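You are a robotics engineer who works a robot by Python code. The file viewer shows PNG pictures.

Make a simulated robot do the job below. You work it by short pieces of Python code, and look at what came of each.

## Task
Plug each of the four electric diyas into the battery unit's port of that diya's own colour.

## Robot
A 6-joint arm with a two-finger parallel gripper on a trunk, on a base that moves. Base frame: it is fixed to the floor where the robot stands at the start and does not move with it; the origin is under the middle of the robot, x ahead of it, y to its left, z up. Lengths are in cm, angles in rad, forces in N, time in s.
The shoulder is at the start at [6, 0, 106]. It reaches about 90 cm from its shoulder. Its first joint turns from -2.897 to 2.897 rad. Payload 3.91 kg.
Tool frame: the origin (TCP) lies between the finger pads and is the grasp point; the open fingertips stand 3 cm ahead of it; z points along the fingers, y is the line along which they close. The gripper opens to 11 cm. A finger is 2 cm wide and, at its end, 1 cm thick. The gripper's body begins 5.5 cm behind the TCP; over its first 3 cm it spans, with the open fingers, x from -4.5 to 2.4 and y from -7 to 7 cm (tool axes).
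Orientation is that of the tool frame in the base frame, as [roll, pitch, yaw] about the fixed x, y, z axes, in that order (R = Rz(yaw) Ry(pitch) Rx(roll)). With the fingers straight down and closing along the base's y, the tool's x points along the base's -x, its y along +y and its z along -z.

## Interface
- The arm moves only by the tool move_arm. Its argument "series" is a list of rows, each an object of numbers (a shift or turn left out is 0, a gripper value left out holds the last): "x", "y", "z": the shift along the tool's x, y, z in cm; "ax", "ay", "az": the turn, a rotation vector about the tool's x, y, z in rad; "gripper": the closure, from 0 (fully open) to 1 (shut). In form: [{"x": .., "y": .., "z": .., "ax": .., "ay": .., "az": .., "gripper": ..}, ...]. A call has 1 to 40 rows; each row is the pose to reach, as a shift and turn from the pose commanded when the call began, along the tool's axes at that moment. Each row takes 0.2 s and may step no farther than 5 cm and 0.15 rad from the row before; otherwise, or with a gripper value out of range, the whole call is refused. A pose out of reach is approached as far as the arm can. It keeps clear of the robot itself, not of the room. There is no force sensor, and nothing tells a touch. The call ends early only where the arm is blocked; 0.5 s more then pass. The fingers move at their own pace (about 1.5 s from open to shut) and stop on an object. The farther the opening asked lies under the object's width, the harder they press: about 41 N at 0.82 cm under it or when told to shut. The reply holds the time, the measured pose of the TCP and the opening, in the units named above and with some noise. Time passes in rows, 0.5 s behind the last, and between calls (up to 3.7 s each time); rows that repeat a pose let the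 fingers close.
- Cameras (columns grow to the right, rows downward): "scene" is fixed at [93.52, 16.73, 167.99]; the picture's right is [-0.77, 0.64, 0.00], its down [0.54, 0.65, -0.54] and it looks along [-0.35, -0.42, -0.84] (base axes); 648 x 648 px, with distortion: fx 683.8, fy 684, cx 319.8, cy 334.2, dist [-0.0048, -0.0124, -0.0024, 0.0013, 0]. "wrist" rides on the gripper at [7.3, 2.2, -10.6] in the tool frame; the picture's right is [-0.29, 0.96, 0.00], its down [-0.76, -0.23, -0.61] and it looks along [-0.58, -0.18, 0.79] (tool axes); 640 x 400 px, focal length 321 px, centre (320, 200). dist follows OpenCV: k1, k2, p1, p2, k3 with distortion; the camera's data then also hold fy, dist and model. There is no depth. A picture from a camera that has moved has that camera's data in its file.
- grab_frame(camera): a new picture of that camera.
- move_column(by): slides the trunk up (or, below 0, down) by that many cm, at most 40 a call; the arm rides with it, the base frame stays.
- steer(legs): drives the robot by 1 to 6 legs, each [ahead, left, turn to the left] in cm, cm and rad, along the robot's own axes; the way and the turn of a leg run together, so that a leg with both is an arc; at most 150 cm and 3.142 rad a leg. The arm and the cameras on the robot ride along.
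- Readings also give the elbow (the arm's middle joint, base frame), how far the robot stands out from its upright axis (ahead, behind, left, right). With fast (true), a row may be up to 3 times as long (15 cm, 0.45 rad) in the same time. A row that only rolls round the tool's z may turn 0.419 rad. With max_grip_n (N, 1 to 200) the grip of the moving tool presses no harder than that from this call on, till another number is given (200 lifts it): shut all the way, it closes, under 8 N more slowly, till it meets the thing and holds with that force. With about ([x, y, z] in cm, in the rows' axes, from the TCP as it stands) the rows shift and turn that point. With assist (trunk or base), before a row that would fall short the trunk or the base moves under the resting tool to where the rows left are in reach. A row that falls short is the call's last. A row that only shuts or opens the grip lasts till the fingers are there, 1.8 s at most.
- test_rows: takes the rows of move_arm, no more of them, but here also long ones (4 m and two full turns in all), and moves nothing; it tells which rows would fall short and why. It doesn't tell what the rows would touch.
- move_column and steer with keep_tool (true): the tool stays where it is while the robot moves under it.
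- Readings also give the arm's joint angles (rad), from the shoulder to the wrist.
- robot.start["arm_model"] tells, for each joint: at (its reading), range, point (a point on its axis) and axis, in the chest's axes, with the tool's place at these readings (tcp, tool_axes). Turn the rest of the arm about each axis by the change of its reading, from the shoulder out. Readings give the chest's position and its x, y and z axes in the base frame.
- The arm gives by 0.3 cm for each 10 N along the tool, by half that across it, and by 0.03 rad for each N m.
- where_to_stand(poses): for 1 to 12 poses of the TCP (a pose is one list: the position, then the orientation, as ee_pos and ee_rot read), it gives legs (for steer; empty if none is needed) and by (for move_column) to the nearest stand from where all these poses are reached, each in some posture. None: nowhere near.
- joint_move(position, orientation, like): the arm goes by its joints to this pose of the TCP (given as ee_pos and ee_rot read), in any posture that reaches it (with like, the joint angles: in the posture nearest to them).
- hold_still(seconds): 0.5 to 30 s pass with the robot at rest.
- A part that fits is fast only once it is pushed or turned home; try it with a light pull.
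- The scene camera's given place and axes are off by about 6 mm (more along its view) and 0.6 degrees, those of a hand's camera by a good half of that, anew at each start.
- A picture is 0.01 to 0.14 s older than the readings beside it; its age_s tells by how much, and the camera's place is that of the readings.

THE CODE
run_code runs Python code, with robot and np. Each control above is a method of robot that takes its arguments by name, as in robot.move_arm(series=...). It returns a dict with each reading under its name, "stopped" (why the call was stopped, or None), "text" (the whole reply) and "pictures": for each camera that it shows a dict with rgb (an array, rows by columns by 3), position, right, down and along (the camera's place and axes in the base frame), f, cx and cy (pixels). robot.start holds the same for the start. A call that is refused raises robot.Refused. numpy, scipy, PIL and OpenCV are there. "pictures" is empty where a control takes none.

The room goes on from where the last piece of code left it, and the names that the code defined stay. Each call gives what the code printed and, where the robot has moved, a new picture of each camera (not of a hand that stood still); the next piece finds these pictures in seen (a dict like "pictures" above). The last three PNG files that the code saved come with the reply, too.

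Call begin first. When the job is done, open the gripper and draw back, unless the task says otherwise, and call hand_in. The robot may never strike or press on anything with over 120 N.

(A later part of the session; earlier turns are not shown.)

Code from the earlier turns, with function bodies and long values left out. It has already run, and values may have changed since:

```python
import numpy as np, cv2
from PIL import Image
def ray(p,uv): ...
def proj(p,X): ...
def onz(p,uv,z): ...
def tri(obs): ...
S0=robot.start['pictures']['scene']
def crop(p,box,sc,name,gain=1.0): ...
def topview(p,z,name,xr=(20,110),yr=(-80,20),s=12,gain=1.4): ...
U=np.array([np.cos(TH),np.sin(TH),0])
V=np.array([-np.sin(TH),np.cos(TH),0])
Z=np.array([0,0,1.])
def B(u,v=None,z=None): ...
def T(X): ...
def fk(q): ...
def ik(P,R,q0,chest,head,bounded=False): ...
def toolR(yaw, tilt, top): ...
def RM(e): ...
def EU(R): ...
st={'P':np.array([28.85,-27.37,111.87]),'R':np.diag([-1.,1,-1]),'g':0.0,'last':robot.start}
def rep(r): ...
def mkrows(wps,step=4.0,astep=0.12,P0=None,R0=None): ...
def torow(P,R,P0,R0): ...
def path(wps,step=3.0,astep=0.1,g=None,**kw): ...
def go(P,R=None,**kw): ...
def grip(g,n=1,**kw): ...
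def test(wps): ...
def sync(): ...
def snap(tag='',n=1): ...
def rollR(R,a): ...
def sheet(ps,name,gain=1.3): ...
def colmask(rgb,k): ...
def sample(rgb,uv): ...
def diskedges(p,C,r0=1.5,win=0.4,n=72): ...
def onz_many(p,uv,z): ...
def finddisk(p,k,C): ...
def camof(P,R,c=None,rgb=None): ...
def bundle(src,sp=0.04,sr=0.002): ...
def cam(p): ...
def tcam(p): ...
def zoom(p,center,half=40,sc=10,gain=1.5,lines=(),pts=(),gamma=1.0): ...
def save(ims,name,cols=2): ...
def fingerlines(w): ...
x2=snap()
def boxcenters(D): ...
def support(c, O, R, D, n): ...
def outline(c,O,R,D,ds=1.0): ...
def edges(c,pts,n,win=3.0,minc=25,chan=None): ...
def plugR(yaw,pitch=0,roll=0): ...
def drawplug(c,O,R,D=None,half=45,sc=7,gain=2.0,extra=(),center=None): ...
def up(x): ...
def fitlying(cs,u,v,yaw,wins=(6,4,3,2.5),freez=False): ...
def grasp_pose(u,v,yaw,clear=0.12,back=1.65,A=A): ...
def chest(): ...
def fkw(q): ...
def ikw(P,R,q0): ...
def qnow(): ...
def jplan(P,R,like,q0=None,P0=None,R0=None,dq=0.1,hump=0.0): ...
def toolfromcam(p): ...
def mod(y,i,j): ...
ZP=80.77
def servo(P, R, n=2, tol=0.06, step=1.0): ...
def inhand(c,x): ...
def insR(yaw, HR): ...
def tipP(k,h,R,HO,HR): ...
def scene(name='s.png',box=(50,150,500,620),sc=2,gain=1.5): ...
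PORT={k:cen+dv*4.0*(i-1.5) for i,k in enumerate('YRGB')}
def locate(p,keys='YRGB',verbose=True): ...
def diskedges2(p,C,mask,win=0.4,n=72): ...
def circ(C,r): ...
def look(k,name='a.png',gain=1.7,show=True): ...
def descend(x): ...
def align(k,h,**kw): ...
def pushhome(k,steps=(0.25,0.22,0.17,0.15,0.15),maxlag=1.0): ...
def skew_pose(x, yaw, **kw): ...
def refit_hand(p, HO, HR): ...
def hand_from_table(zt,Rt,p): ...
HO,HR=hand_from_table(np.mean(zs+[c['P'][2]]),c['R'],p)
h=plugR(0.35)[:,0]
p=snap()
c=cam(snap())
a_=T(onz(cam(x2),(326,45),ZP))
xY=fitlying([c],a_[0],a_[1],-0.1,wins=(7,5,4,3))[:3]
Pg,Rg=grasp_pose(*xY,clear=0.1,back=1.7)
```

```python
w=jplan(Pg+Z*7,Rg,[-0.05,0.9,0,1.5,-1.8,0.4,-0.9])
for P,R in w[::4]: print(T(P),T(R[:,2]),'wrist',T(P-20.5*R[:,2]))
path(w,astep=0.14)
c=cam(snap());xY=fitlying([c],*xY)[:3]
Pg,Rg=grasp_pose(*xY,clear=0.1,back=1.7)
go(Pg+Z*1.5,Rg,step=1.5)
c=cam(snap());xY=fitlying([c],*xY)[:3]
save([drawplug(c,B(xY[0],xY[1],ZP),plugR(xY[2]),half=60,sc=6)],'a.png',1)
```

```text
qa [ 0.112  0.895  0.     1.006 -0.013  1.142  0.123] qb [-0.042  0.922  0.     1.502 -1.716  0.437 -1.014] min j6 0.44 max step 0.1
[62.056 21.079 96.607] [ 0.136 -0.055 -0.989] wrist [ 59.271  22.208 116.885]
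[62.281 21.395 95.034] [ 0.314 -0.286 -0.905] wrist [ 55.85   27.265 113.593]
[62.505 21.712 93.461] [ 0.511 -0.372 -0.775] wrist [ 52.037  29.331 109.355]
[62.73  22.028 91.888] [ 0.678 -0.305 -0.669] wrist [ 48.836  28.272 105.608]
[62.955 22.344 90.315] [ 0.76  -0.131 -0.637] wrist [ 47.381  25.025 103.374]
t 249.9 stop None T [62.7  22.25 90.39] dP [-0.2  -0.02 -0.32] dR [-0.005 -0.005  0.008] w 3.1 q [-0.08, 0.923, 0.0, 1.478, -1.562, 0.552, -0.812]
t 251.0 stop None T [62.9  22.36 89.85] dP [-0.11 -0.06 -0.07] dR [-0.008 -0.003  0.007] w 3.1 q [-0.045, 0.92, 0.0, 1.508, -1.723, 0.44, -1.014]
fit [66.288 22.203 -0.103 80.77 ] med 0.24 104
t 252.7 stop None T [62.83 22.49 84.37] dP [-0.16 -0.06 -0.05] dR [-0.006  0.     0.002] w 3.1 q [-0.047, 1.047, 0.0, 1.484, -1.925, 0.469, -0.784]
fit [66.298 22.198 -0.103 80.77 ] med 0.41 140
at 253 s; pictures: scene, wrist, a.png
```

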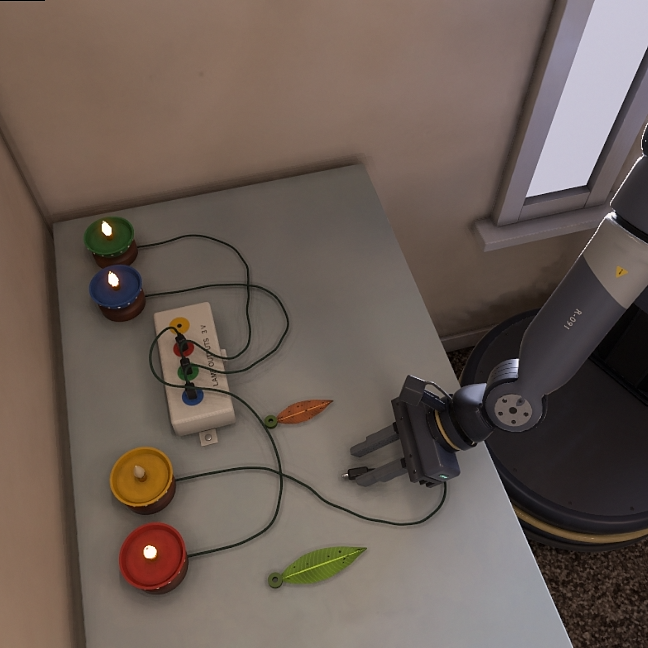

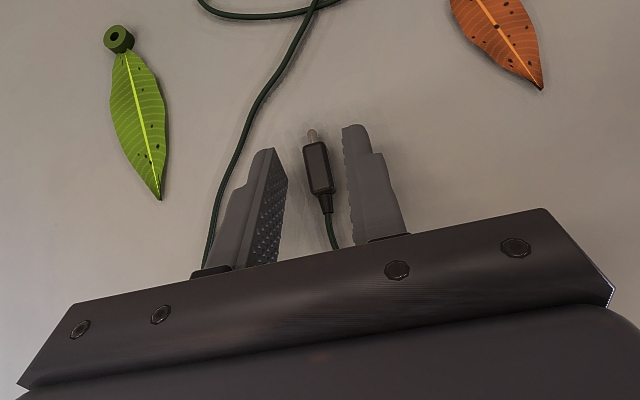

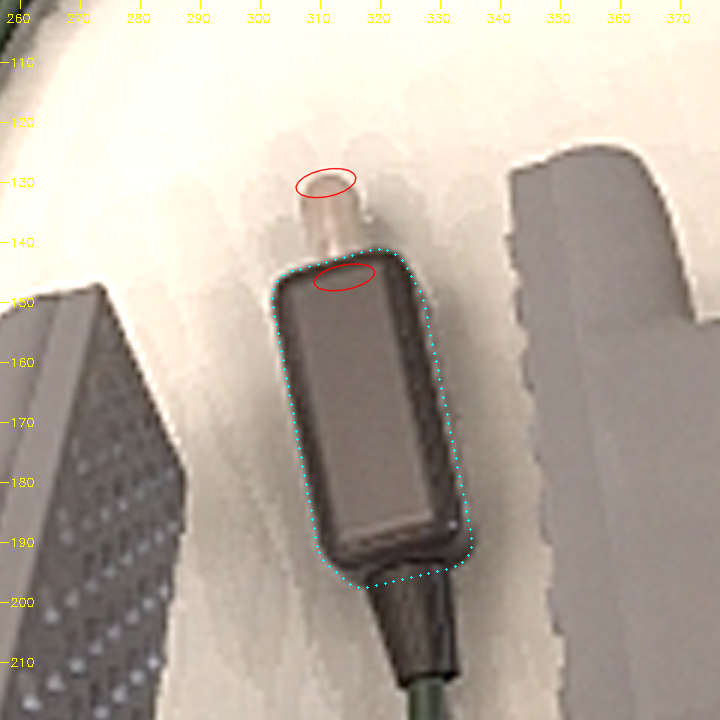

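```python
xY,HO,HR=descend(xY)
zs=[st['last']['ee_pos'][2]]
assert abs(HO[1])<0.25 and -0.7<((np.array([1,0,2.95])-HO)@HR)[0]<-0.3
for g_ in (0.86,1.0): zs.append(grip(g_)['ee_pos'][2])
p=snap();c=cam(p);print(zs,c['P'][2])
HO,HR=hand_from_table(np.mean(zs+[c['P'][2]]),c['R'],p);print(HO,HR[:,0],(np.array([1,0,2.95])-HO)@HR)
go(st['P']+Z*2,step=0.7);go(st['P']+Z*6+U*0.5,step=1.5)
p=snap()
save([drawplug(tcam(p),HO,HR,half=55,sc=6)],'a.png',1)
Ri=insR(0.3,HR);print(ikw(tipP('Y',-0.9,Ri,HO,HR),Ri,[0.5,1.2,0,0.7,0.4,0.5,-0.5]))
```

```text
t 254.2 stop None T [62.81 22.5  83.18] dP [-0.24 -0.12 -0.2 ] dR [-0.005 -0.001  0.003] w 3.1 q [-0.045, 1.075, 0.0, 1.471, -1.963, 0.469, -0.738]
fit [66.152 22.235 -0.103 80.77 ] med 0.38 151
t 255.3 stop None T [62.95 22.62 82.93] dP [-0.05 -0.09 -0.12] dR [-0.005 -0.001  0.003] w 3.1 q [-0.049, 1.084, 0.0, 1.466, -1.965, 0.473, -0.733]
fit [66.219 22.167 -0.104 80.77 ] med 0.31 149
HO [0.491 0.114 3.931] corner [-0.426  0.112  1.02 ] axis [0.641 0.003 0.767] P [62.917 22.617 82.915] want [62.803 22.581 82.872]
t 256.4 stop None T [62.99 22.6  82.95] dP [-0.01 -0.1  -0.1 ] dR [-0.006 -0.001  0.003] w 1.57 q [-0.049, 1.082, 0.0, 1.466, -1.962, 0.473, -0.738]
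t 257.0 stop None T [62.93 22.6  82.96] dP [-0.06 -0.11 -0.09] dR [-0.007 -0.     0.003] w 1.19 q [-0.049, 1.082, 0.0, 1.466, -1.96, 0.473, -0.74]
[82.94, 82.95, 82.96] 82.96762244198322
slide -0.02097054517401265
[0.458 0.01  3.947] [0.642 0.    0.766] [-0.416  0.01   1.056]
t 258.6 stop None T [62.86 22.79 84.87] dP [-0.14  0.08 -0.18] dR [-0.007 -0.     0.005] w 1.19 q [-0.051, 1.035, 0.0, 1.48, -1.894, 0.461, -0.813]
t 259.9 stop None T [63.28 22.79 90.9 ] dP [-0.21  0.09 -0.15] dR [-0.006 -0.     0.003] w 1.19 q [-0.045, 0.906, 0.0, 1.487, -1.649, 0.435, -1.086]
[ 0.617  1.327  0.     0.585  0.514  0.657 -0.805]
at 260 s; pictures: scene, wrist, a.png
```

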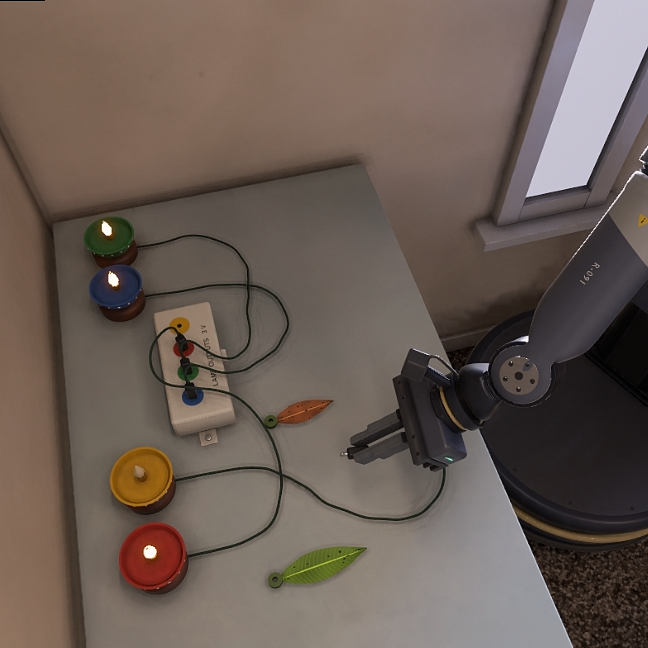

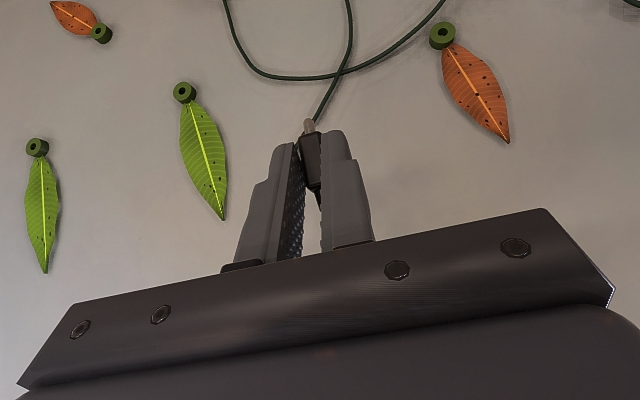

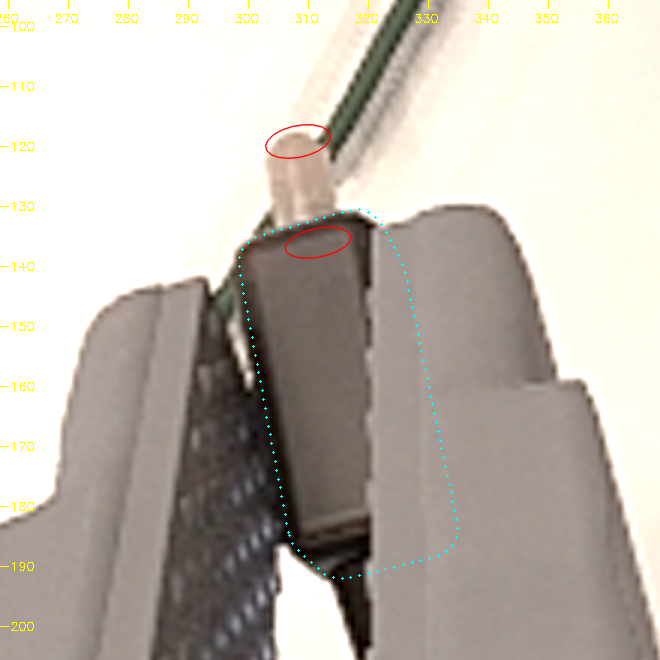

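```python
Rm=insR(0.25,HR)
w=jplan(B(63,15,104),Rm,[0.3,0.7,0,1.4,0.0,0.3,-0.2],hump=2)
for P,R in w[::4]: print(T(P),T(R[:,2]),'plug',T(R@HR[:,0]))
path(w,astep=0.14)
scene();
```

```text
qa [-0.041  0.906  0.     1.484 -1.646  0.429 -1.088] qb [ 0.23   0.578  0.     1.481  0.084  0.386 -0.116] min j6 0.39 max step 0.13
[63.468 22.278 92.117] [ 0.746 -0.094 -0.66 ] plug [ 0.975 -0.22  -0.028]
[63.358 20.566 96.179] [ 0.676 -0.12  -0.727] plug [ 0.776 -0.585 -0.236]
[63.248 18.853 99.525] [ 0.618 -0.079 -0.782] plug [ 0.464 -0.701 -0.542]
[ 63.138  17.141 101.935] [ 0.594  0.013 -0.805] plug [ 0.17  -0.523 -0.835]
[ 63.028  15.428 103.628] [ 0.611  0.129 -0.781] plug [ 0.011 -0.119 -0.993]
t 267.3 stop None T [ 62.96  15.85 103.13] dP [-0.1  -0.01 -0.12] dR [-0.003 -0.001  0.005] w 1.21 q [0.187, 0.6, 0.0, 1.457, -0.115, 0.431, -0.215]
t 269.2 stop None T [ 62.69  15.23 103.84] dP [-0.31  0.23 -0.16] dR [-0.009 -0.006  0.003] w 1.21 q [0.223, 0.574, 0.0, 1.492, 0.063, 0.374, -0.099]
at 269 s; pictures: scene, wrist, s.png
```

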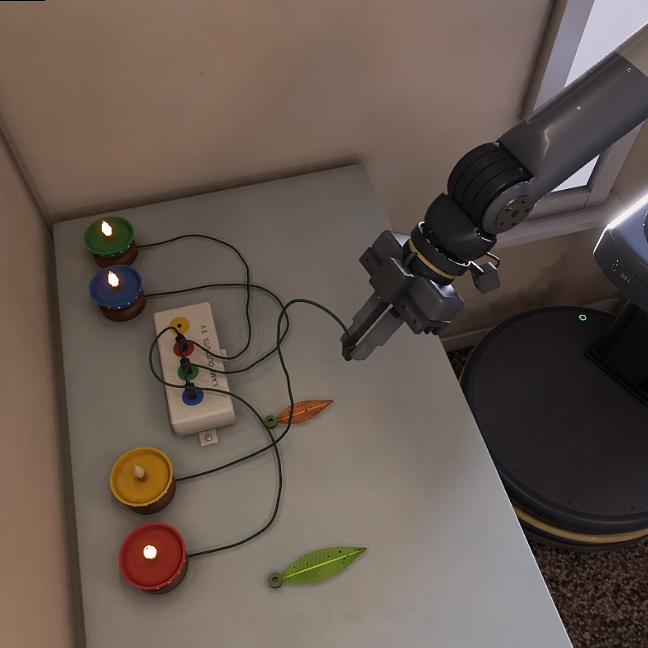

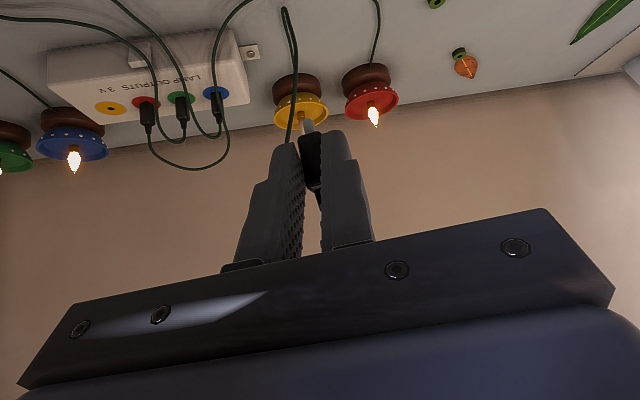

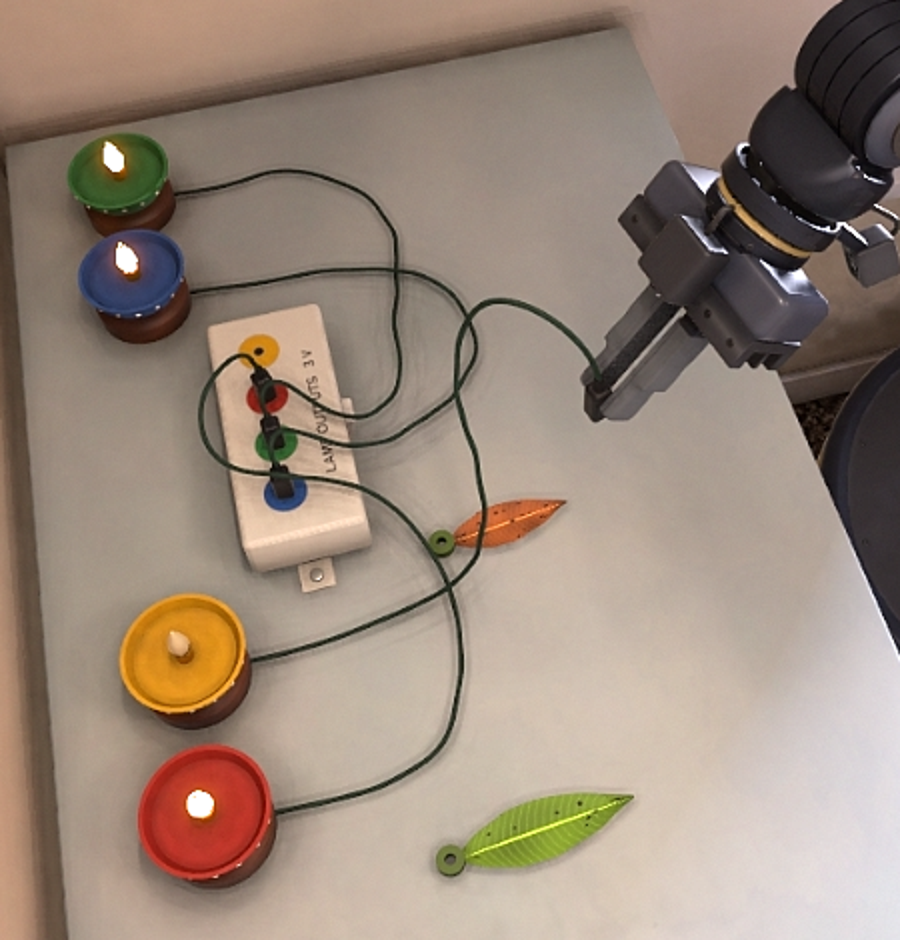

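```python
go(B(64,-7,102),Ri,step=1.5)
go(B(74,-8,98),Ri,step=1.2)
scene();
```

```text
t 272.6 stop None T [ 64.    -7.06 101.75] dP [ 0.   -0.06 -0.25] dR [-0.006  0.001  0.002] w 1.21 q [0.716, 0.658, 0.0, 1.424, 0.717, 0.569, -1.108]
t 275.3 stop None T [73.97 -7.98 98.04] dP [-0.03  0.02  0.04] dR [-0.006  0.001  0.002] w 1.2 q [0.682, 0.948, 0.0, 1.023, 0.597, 0.639, -0.946]
at 275 s; pictures: scene, wrist, s.png
```

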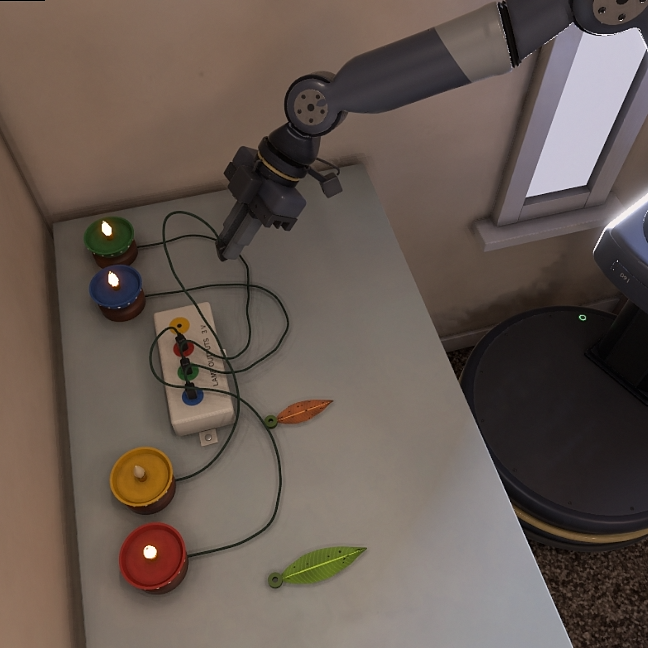

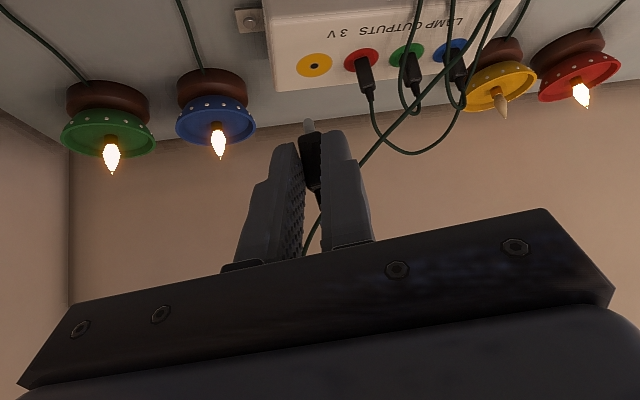

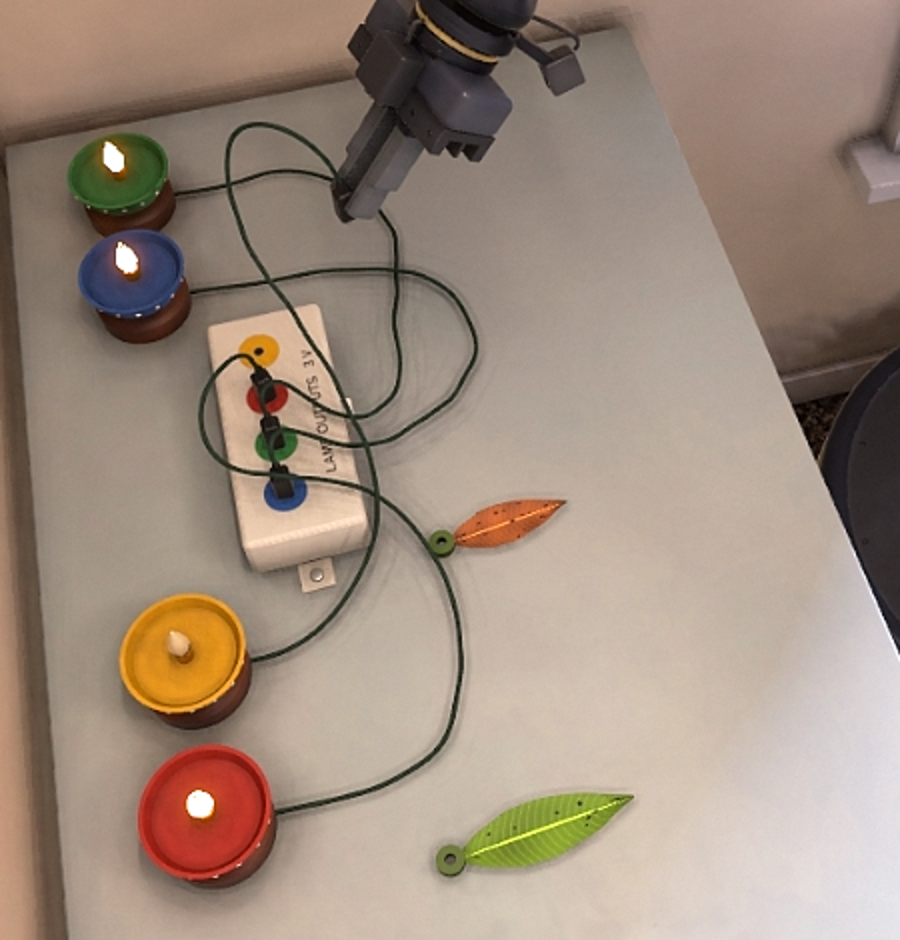

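```python
go(tipP('Y',3.5,Ri,HO,HR)+B(-1.5,-1.0,0),Ri,step=1.0)
go(tipP('Y',1.5,Ri,HO,HR),Ri,step=0.6)
d,c=look('Y')
scene(box=(70,220,370,600),sc=3);
```

```text
t 277.5 stop None T [80.56 -6.3  92.36] dP [-0.17  0.23  0.07] dR [-0.006  0.001  0.002] w 1.2 q [0.632, 1.206, 0.0, 0.688, 0.511, 0.677, -0.815]
t 279.0 stop None T [82.28 -5.53 90.51] dP [ 0.05 -0.    0.22] dR [-0.005  0.001  0.002] w 1.2 q [0.614, 1.279, 0.0, 0.602, 0.492, 0.682, -0.782]
loc {'Y': 72, 'R': 57, 'G': 48, 'B': 44} shift [ 0.008  0.073 -0.091] [-0.001 -0.001 -0.001 -0.021] med 0.06
tip-port [0.022 0.052 1.518] axis [ 0.001 -0.006 -1.   ] ee [82.281 -5.497 90.48 ]
at 279 s; pictures: scene, wrist, a.png, s.png
```

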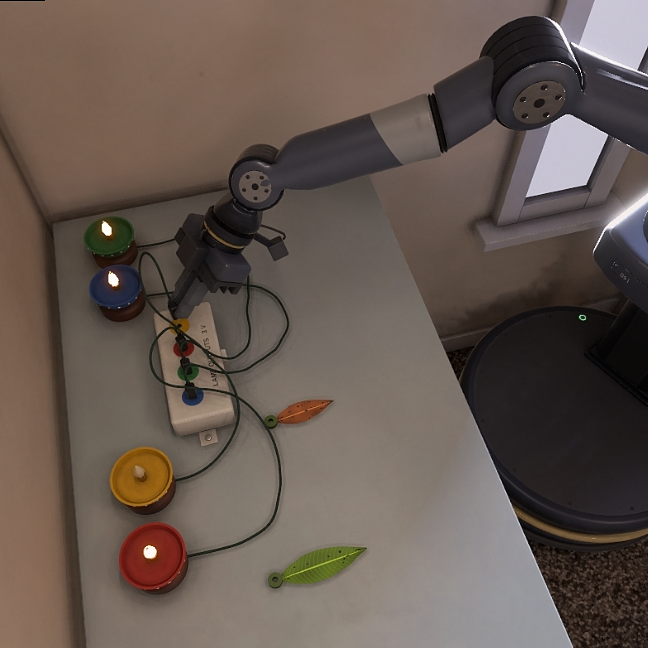

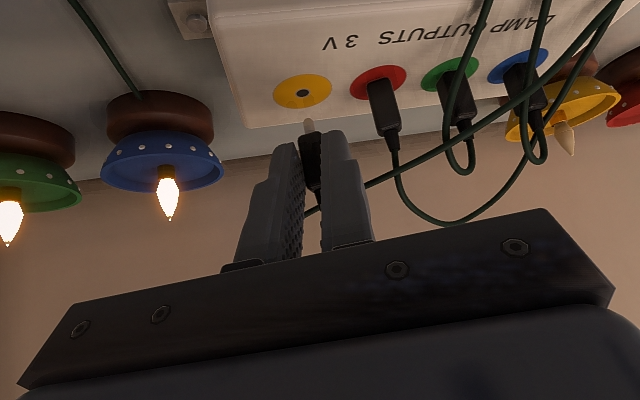

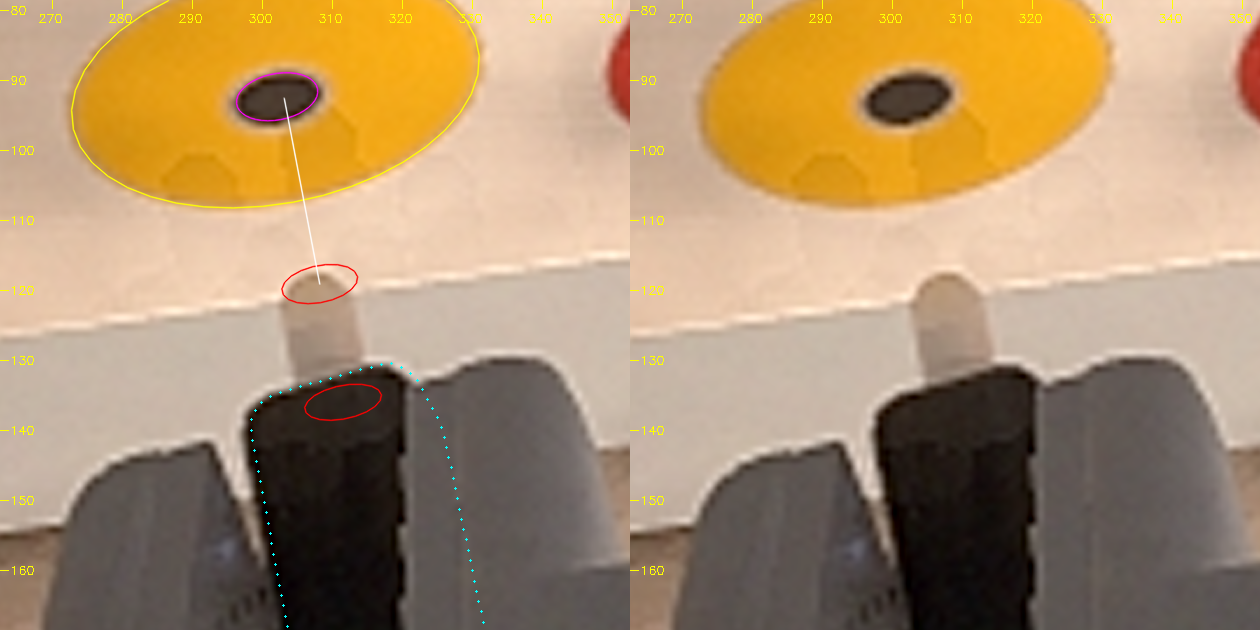

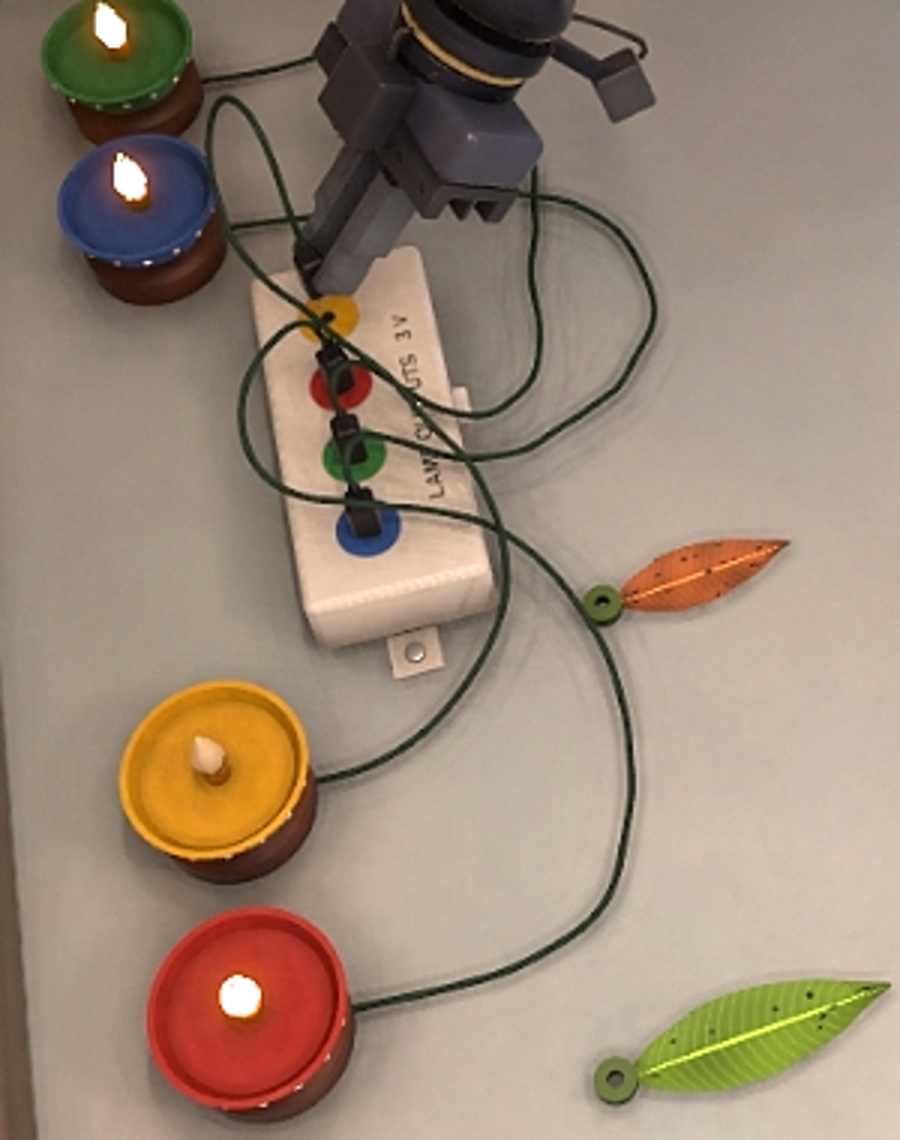

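```python
AIM=np.array([-0.01,0.04])
align('Y',0.7);align('Y',0.25)
d,c=look('Y',show=False)
go(st['P']+B(AIM[0]-d[0],AIM[1]-d[1],-0.35),step=0.12)
d,c=look('Y',show=False)
go(st['P']+B(0.02,0,-0.3),step=0.12)
d,c=look('Y','a.png')
```

```text
loc {'Y': 72, 'R': 57, 'G': 48, 'B': 44} shift [ 0.01   0.073 -0.094] [-0.001 -0.001 -0.001 -0.025] med 0.06
tip-port [0.022 0.045 1.525] axis [ 0.001 -0.006 -1.   ] ee [82.286 -5.506 90.49 ]
t 281.7 stop None T [82.23 -5.4  89.58] dP [0.03 0.13 0.11] dR [-0.005  0.     0.004] w 1.2 q [0.614, 1.293, 0.0, 0.599, 0.497, 0.672, -0.789]
loc {'Y': 68, 'R': 56, 'G': 46, 'B': 41} shift [-0.     0.023 -0.087] [-0.    -0.001 -0.001 -0.005] med 0.06
tip-port [0.062 0.067 0.67 ] axis [ 0.002 -0.005 -1.   ] ee [82.231 -5.411 89.58 ]
t 282.9 stop None T [82.08 -5.47 89.15] dP [-0.05  0.09  0.1 ] dR [-0.005  0.     0.004] w 1.2 q [0.613, 1.297, 0.0, 0.604, 0.503, 0.663, -0.796]
loc {'Y': 68, 'R': 56, 'G': 43, 'B': 35} shift [ 0.068  0.051 -0.111] [-0.001 -0.001 -0.001  0.005] med 0.09
tip-port [-0.005  0.135  0.26 ] axis [ 0.002 -0.005 -1.   ] ee [82.068 -5.463 89.13 ]
t 284.4 stop None T [82.1  -5.54 88.87] dP [-0.02  0.12  0.17] dR [-0.001 -0.004  0.003] w 1.2 q [0.616, 1.3, 0.0, 0.607, 0.515, 0.656, -0.808]
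loc {'Y': 59, 'R': 57, 'G': 38, 'B': 34} shift [ 0.078  0.044 -0.044] [-0.002 -0.     0.001  0.01 ] med 0.08
tip-port [-0.021  0.041  0.019] axis [ 0.006 -0.002 -1.   ] ee [82.092 -5.54  88.87 ]
t 285.7 stop None T [82.06 -5.53 88.57] dP [-0.08  0.12  0.17] dR [-0.002 -0.008  0.005] w 1.2 q [0.616, 1.302, 0.0, 0.613, 0.524, 0.648, -0.819]
loc {'Y': 58, 'R': 56, 'G': 38, 'B': 34} shift [ 0.113  0.119 -0.051] [-0.001 -0.001  0.    -0.017] med 0.11
tip-port [-0.004  0.047 -0.215] axis [ 0.01  -0.002 -1.   ] ee [82.056 -5.535 88.57 ]
at 286 s; pictures: scene, wrist, a.png
```

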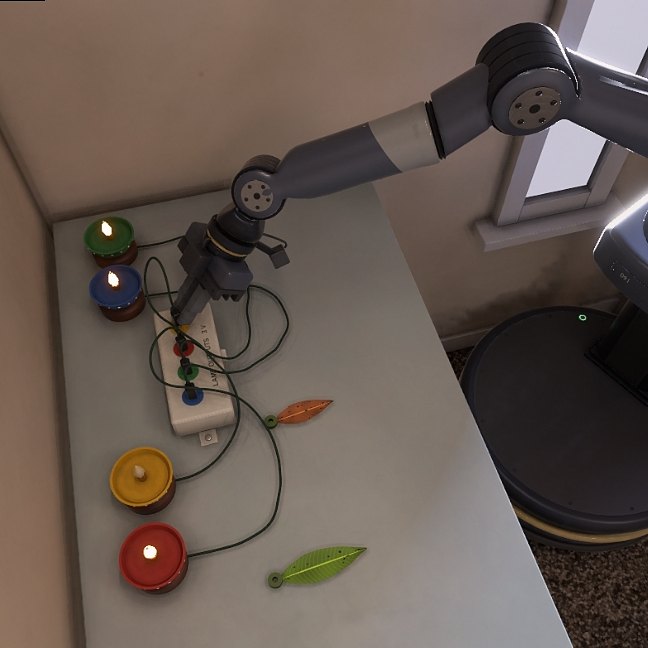

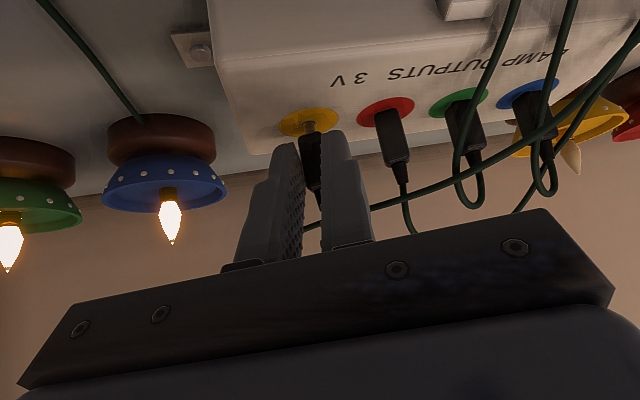

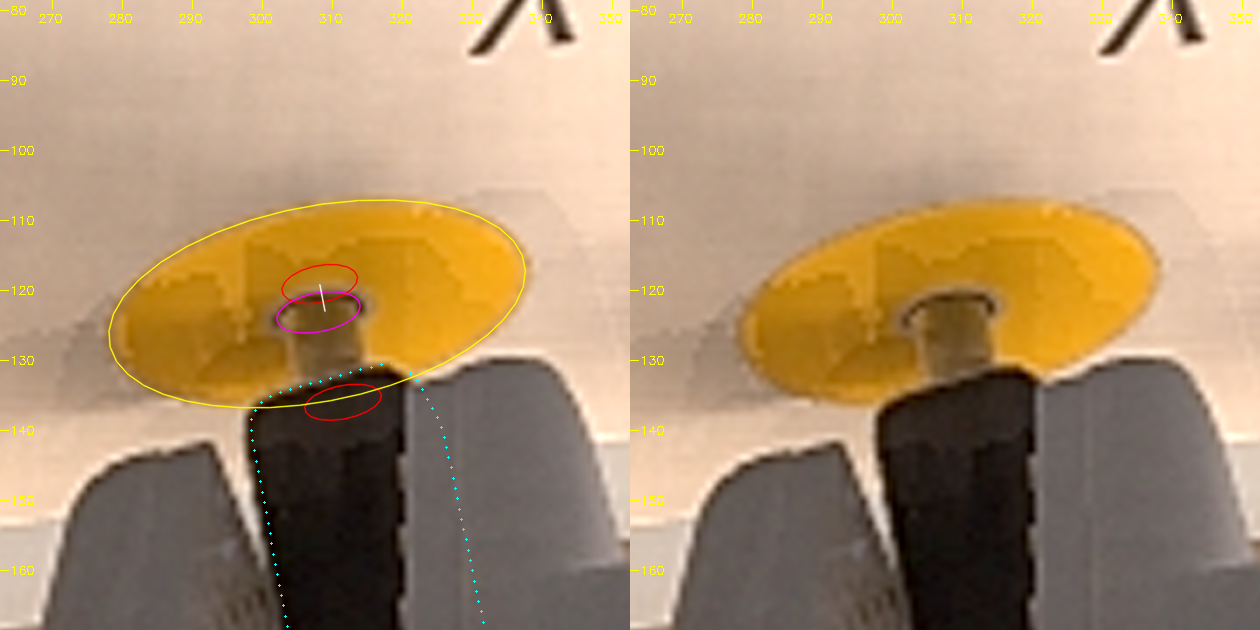

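```python
go(st['P']+B(0.03,0.03,-0.25),step=0.1)
d,c=pushhome('Y',steps=(0.25,0.25,0.22,0.17,0.15,0.15))
```

```text
t 287.0 stop None T [82.02 -5.51 88.54] dP [-0.15  0.12  0.39] dR [-0.003 -0.011  0.003] w 1.2 q [0.616, 1.306, 0.0, 0.614, 0.527, 0.642, -0.822]
t 287.8 stop None T [82.04 -5.54 88.43] dP [-0.16  0.09  0.53] dR [-0.    -0.008  0.007] w 1.2 q [0.616, 1.311, 0.0, 0.606, 0.527, 0.648, -0.824]
loc {'Y': 42, 'R': 56, 'G': 34, 'B': 35} shift [ 0.084  0.045 -0.069] [-0.001 -0.001 -0.     0.   ] med 0.09
tip-port [-0.014  0.039 -0.417] axis [ 0.01  -0.002 -1.   ] ee [82.042 -5.552 88.43 ]
t 289.2 stop None T [82.03 -5.5  88.3 ] dP [-0.2   0.13  0.65] dR [-0.001 -0.012  0.003] w 1.2 q [0.618, 1.312, 0.0, 0.607, 0.534, 0.642, -0.829]
loc {'Y': 34, 'R': 57, 'G': 34, 'B': 35} shift [ 0.116  0.038 -0.053] [-0.001 -0.    -0.001 -0.004] med 0.1
tip-port [-0.034  0.027 -0.513] axis [ 0.014 -0.002 -1.   ] ee [82.022 -5.507 88.3  ]
t 290.5 stop None T [82.07 -5.42 87.94] dP [-0.19  0.21  0.51] dR [-0.002 -0.01   0.005] w 1.2 q [0.616, 1.316, 0.0, 0.606, 0.531, 0.642, -0.827]
loc {'R': 56, 'G': 35, 'B': 33} shift [ 0.126 -0.016 -0.029] [ 0.    -0.001 -0.001 -0.043] med 0.06
tip-port [-0.011  0.043 -0.842] axis [ 0.011 -0.002 -1.   ] ee [82.069 -5.419 87.94 ]
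t 291.6 stop None T [82.13 -5.61 87.89] dP [-0.14  0.02  0.63] dR [-0.001 -0.01   0.006] w 1.2 q [0.616, 1.318, 0.0, 0.606, 0.531, 0.639, -0.827]
loc {'R': 56, 'G': 37, 'B': 35} shift [ 0.071  0.1   -0.092] [ 0.    -0.001 -0.001 -0.093] med 0.06
tip-port [ 0.011  0.051 -0.925] axis [ 0.011 -0.002 -1.   ] ee [82.135 -5.609 87.89 ]
t 292.7 stop None T [82.14 -5.62 87.89] dP [-0.16  0.01  0.78] dR [-0.002 -0.006  0.004] w 1.2 q [0.616, 1.321, 0.0, 0.6, 0.529, 0.642, -0.826]
loc {'R': 56, 'G': 36, 'B': 35} shift [ 0.07   0.101 -0.087] [-0.    -0.001 -0.001 -0.11 ] med 0.06
tip-port [ 0.003  0.049 -0.923] axis [ 0.009 -0.002 -1.   ] ee [82.139 -5.618 87.89 ]
stopped advancing
loc {'R': 56, 'G': 36, 'B': 35} shift [ 0.067  0.103 -0.085] [-0.    -0.001 -0.001 -0.108] med 0.06
tip-port [ 0.001  0.047 -0.922] axis [ 0.009 -0.002 -1.   ] ee [82.139 -5.618 87.89 ]
at 294 s; pictures: scene, wrist, a.png
```

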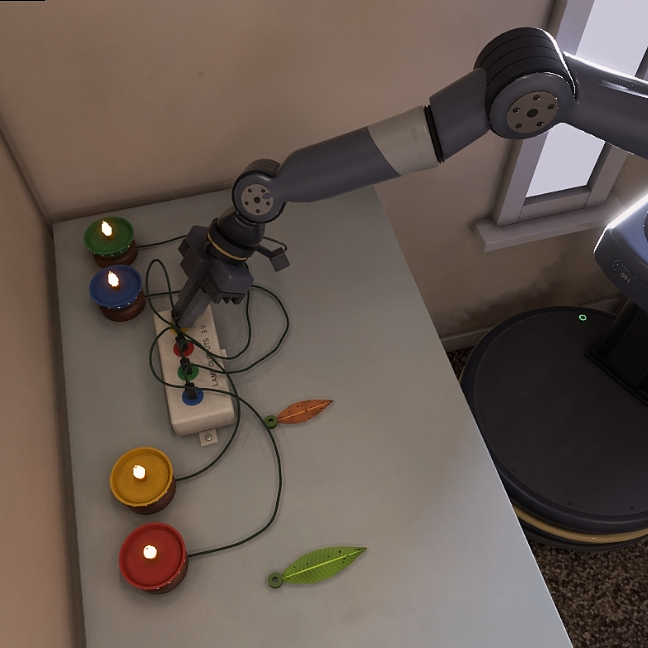

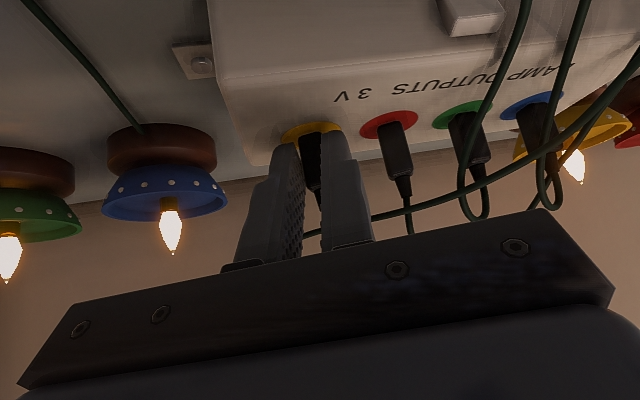

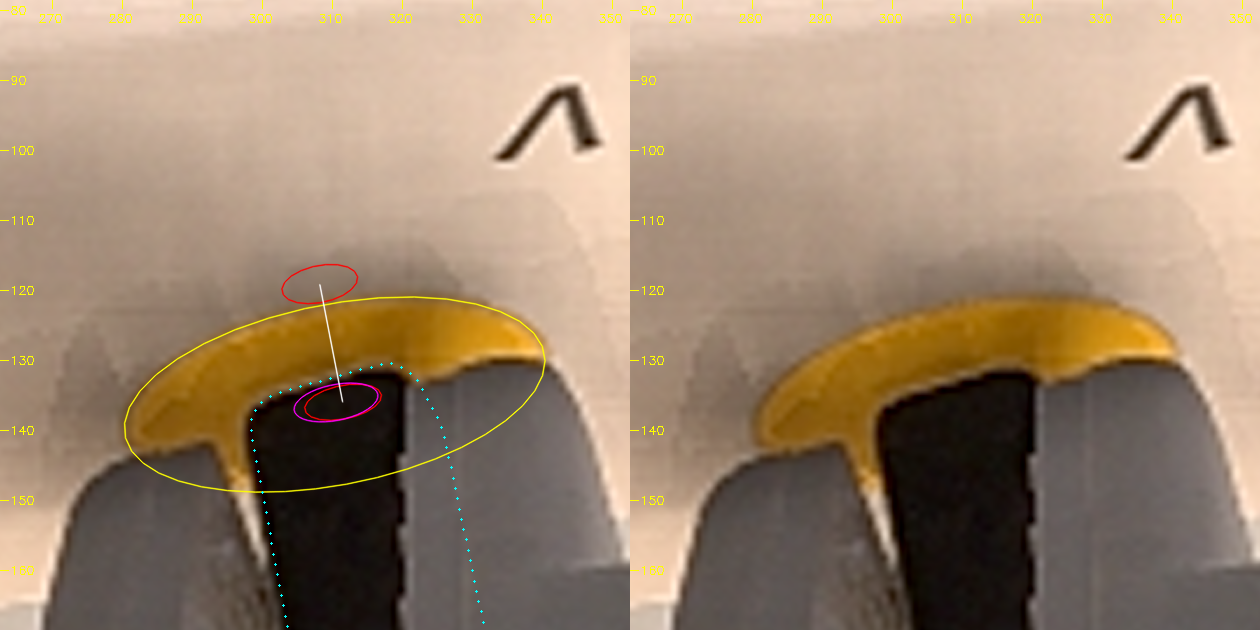

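```python
go(st['P']+B(-0.15,-0.02,0.7),step=0.2)
d,c=look('Y',show=False)
go(st['P']+B(0,0,0.2),step=0.1)
d,c=look('Y',show=False)
go(st['P']+B(0,0,-0.17),step=0.1)
grip(0.81)
h=plugR(0.3)[:,0]
go(st['P']-2.2*h+Z*1.2,step=0.5)
p=snap();c=locate(p)
save([drawplug(c,PORT['Y']+Z*0.02,st['R']@HR,half=60,sc=6,gain=1.8)],'a.png',1)
go(st['P']-4*h+Z*2.5-V*1,step=0.8)
scene(box=(110,230,340,450),sc=4);
```

```text
t 294.7 stop None T [82.17 -5.61 87.9 ] dP [0.02 0.04 0.09] dR [-0.003 -0.001  0.003] w 1.2 q [0.616, 1.318, 0.0, 0.602, 0.52, 0.648, -0.815]
loc {'R': 57, 'G': 36, 'B': 35} shift [ 0.068  0.11  -0.058] [-0.    -0.001 -0.001 -0.107] med 0.07
tip-port [ 0.001  0.047 -0.923] axis [ 0.002 -0.003 -1.   ] ee [82.166 -5.605 87.91 ]
t 295.9 stop None T [82.18 -5.61 87.91] dP [ 0.03  0.04 -0.1 ] dR [-0.002 -0.     0.005] w 1.2 q [0.616, 1.318, 0.0, 0.6, 0.518, 0.653, -0.813]
loc {'R': 57, 'G': 36, 'B': 35} shift [ 0.037  0.135 -0.061] [-0.001 -0.    -0.    -0.074] med 0.07
tip-port [-0.01   0.043 -0.919] axis [ 0.001 -0.003 -1.   ] ee [82.179 -5.61  87.91 ]
t 297.0 stop None T [82.17 -5.61 87.91] dP [0.02 0.03 0.07] dR [-0.    -0.001  0.005] w 1.2 q [0.616, 1.318, 0.0, 0.6, 0.52, 0.651, -0.815]
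t 297.7 stop None T [82.08 -5.67 87.94] dP [-0.06 -0.02  0.1 ] dR [-0.    -0.001  0.005] w 2.05 q [0.618, 1.319, 0.0, 0.599, 0.52, 0.653, -0.817]
t 299.1 stop None T [80.08 -6.36 89.12] dP [ 0.03 -0.06  0.08] dR [-0.    -0.001  0.005] w 2.05 q [0.634, 1.237, 0.0, 0.737, 0.571, 0.613, -0.887]
loc {'Y': 45, 'R': 54, 'G': 40, 'B': 44} shift [ 0.053  0.122 -0.105] [-0.    -0.    -0.    -0.063] med 0.07
t 301.4 stop None T [76.12 -8.32 91.67] dP [-0.11  0.16  0.13] dR [-0.    -0.001  0.005] w 2.05 q [0.681, 1.101, 0.0, 0.934, 0.654, 0.586, -1.012]
at 301 s; pictures: scene, wrist, a.png, s.png
```

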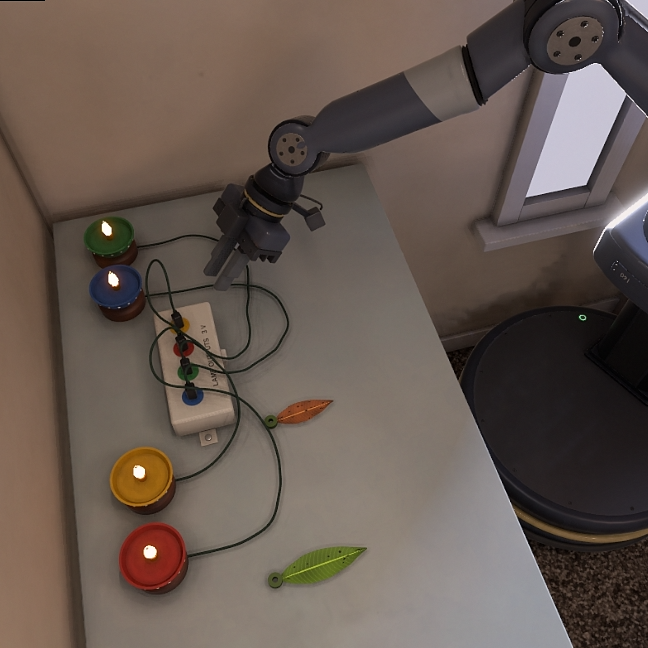

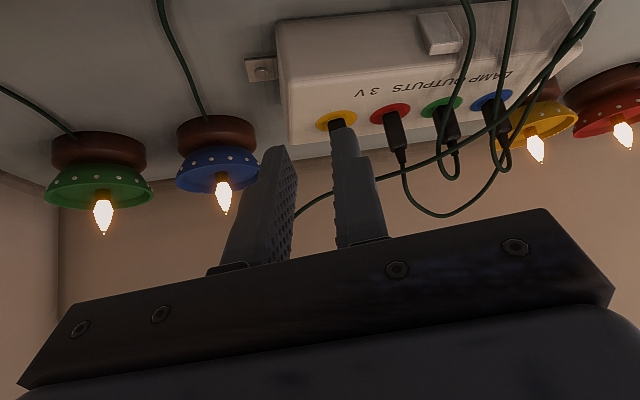

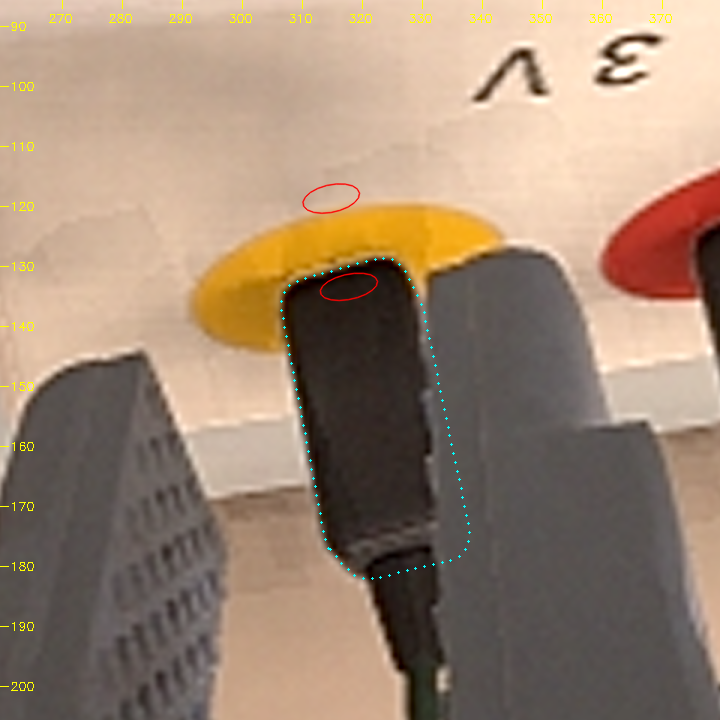

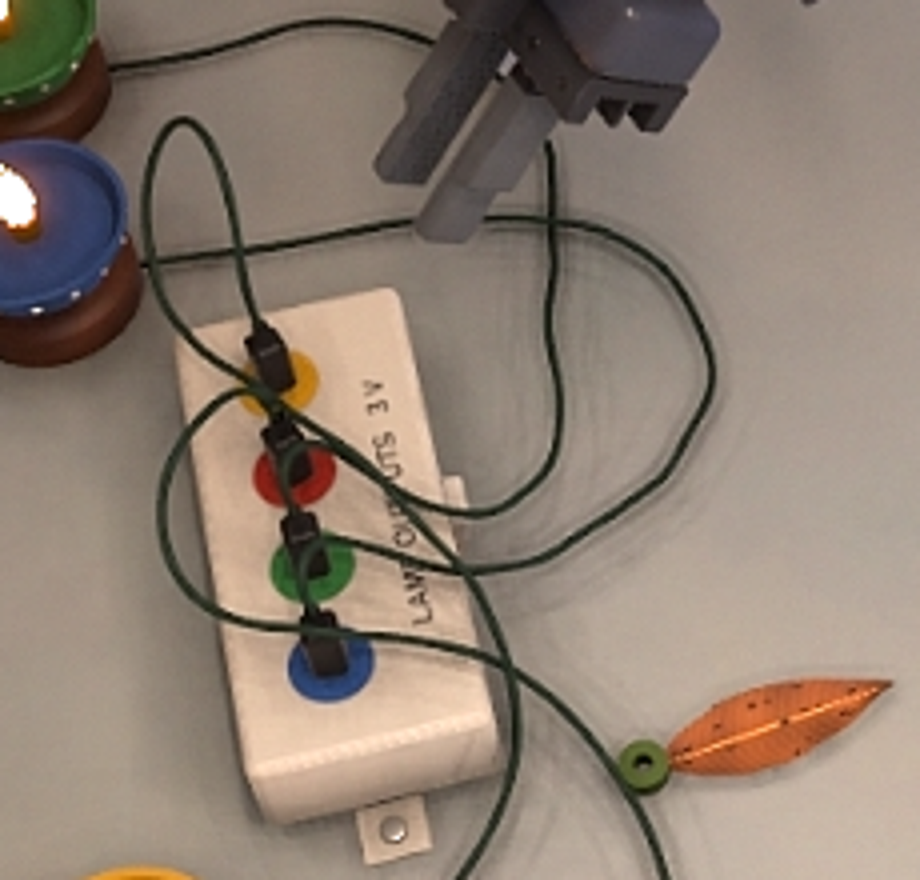

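```python
go(B(70,-6,94),step=1.5)
go(B(70,0,95),toolR(0.05,0.6,False),g=0.0,step=1.5)
robot.hold_still(seconds=2)
p=snap();c=locate(p)
Rp=lambda y:insR(y,HR)@HR
save([drawplug(c,PORT[k]+Z*0.02,Rp(y),half=32,sc=9,gain=1.8) for k,y in zip('YRGB',(0.3,0.35,0,-0.05))],'a.png',2)
go(B(48,0,110),toolR(0,0.1,False))
robot.hold_still(seconds=5)
s1=robot.grab_frame(camera='scene')['pictures']['scene']
box=np.s_[180:630,50:500]
im=np.hstack([S0['rgb'][box],s1['rgb'][box],np.clip(abs(S0['rgb'][box].astype(int)-s1['rgb'][box])*3,0,255).astype(np.uint8)])
Image.fromarray(im).save('b.png')
```

```text
t 302.9 stop None T [69.65 -5.9  94.04] dP [-0.35  0.1   0.04] dR [-0.002 -0.001  0.004] w 2.05 q [0.667, 0.904, 0.0, 1.253, 0.782, 0.485, -1.15]
t 304.5 stop None T [69.77  0.13 95.12] dP [-0.23  0.13  0.12] dR [-0.005 -0.     0.009] w 10.99 q [0.489, 0.859, 0.0, 1.257, 0.143, 0.433, -0.227]
loc {'Y': 55, 'R': 54, 'G': 50, 'B': 30} shift [ 0.073  0.006 -0.057] [ 0.    -0.001 -0.001 -0.008] med 0.11
t 310.0 stop None T [ 47.74   0.21 109.91] dP [-0.26  0.21 -0.09] dR [-0.001 -0.006 -0.001] w 10.99 q [0.492, 0.314, 0.0, 1.511, 0.005, 1.21, -0.063]
at 315 s; pictures: scene, wrist, a.png, b.png
```

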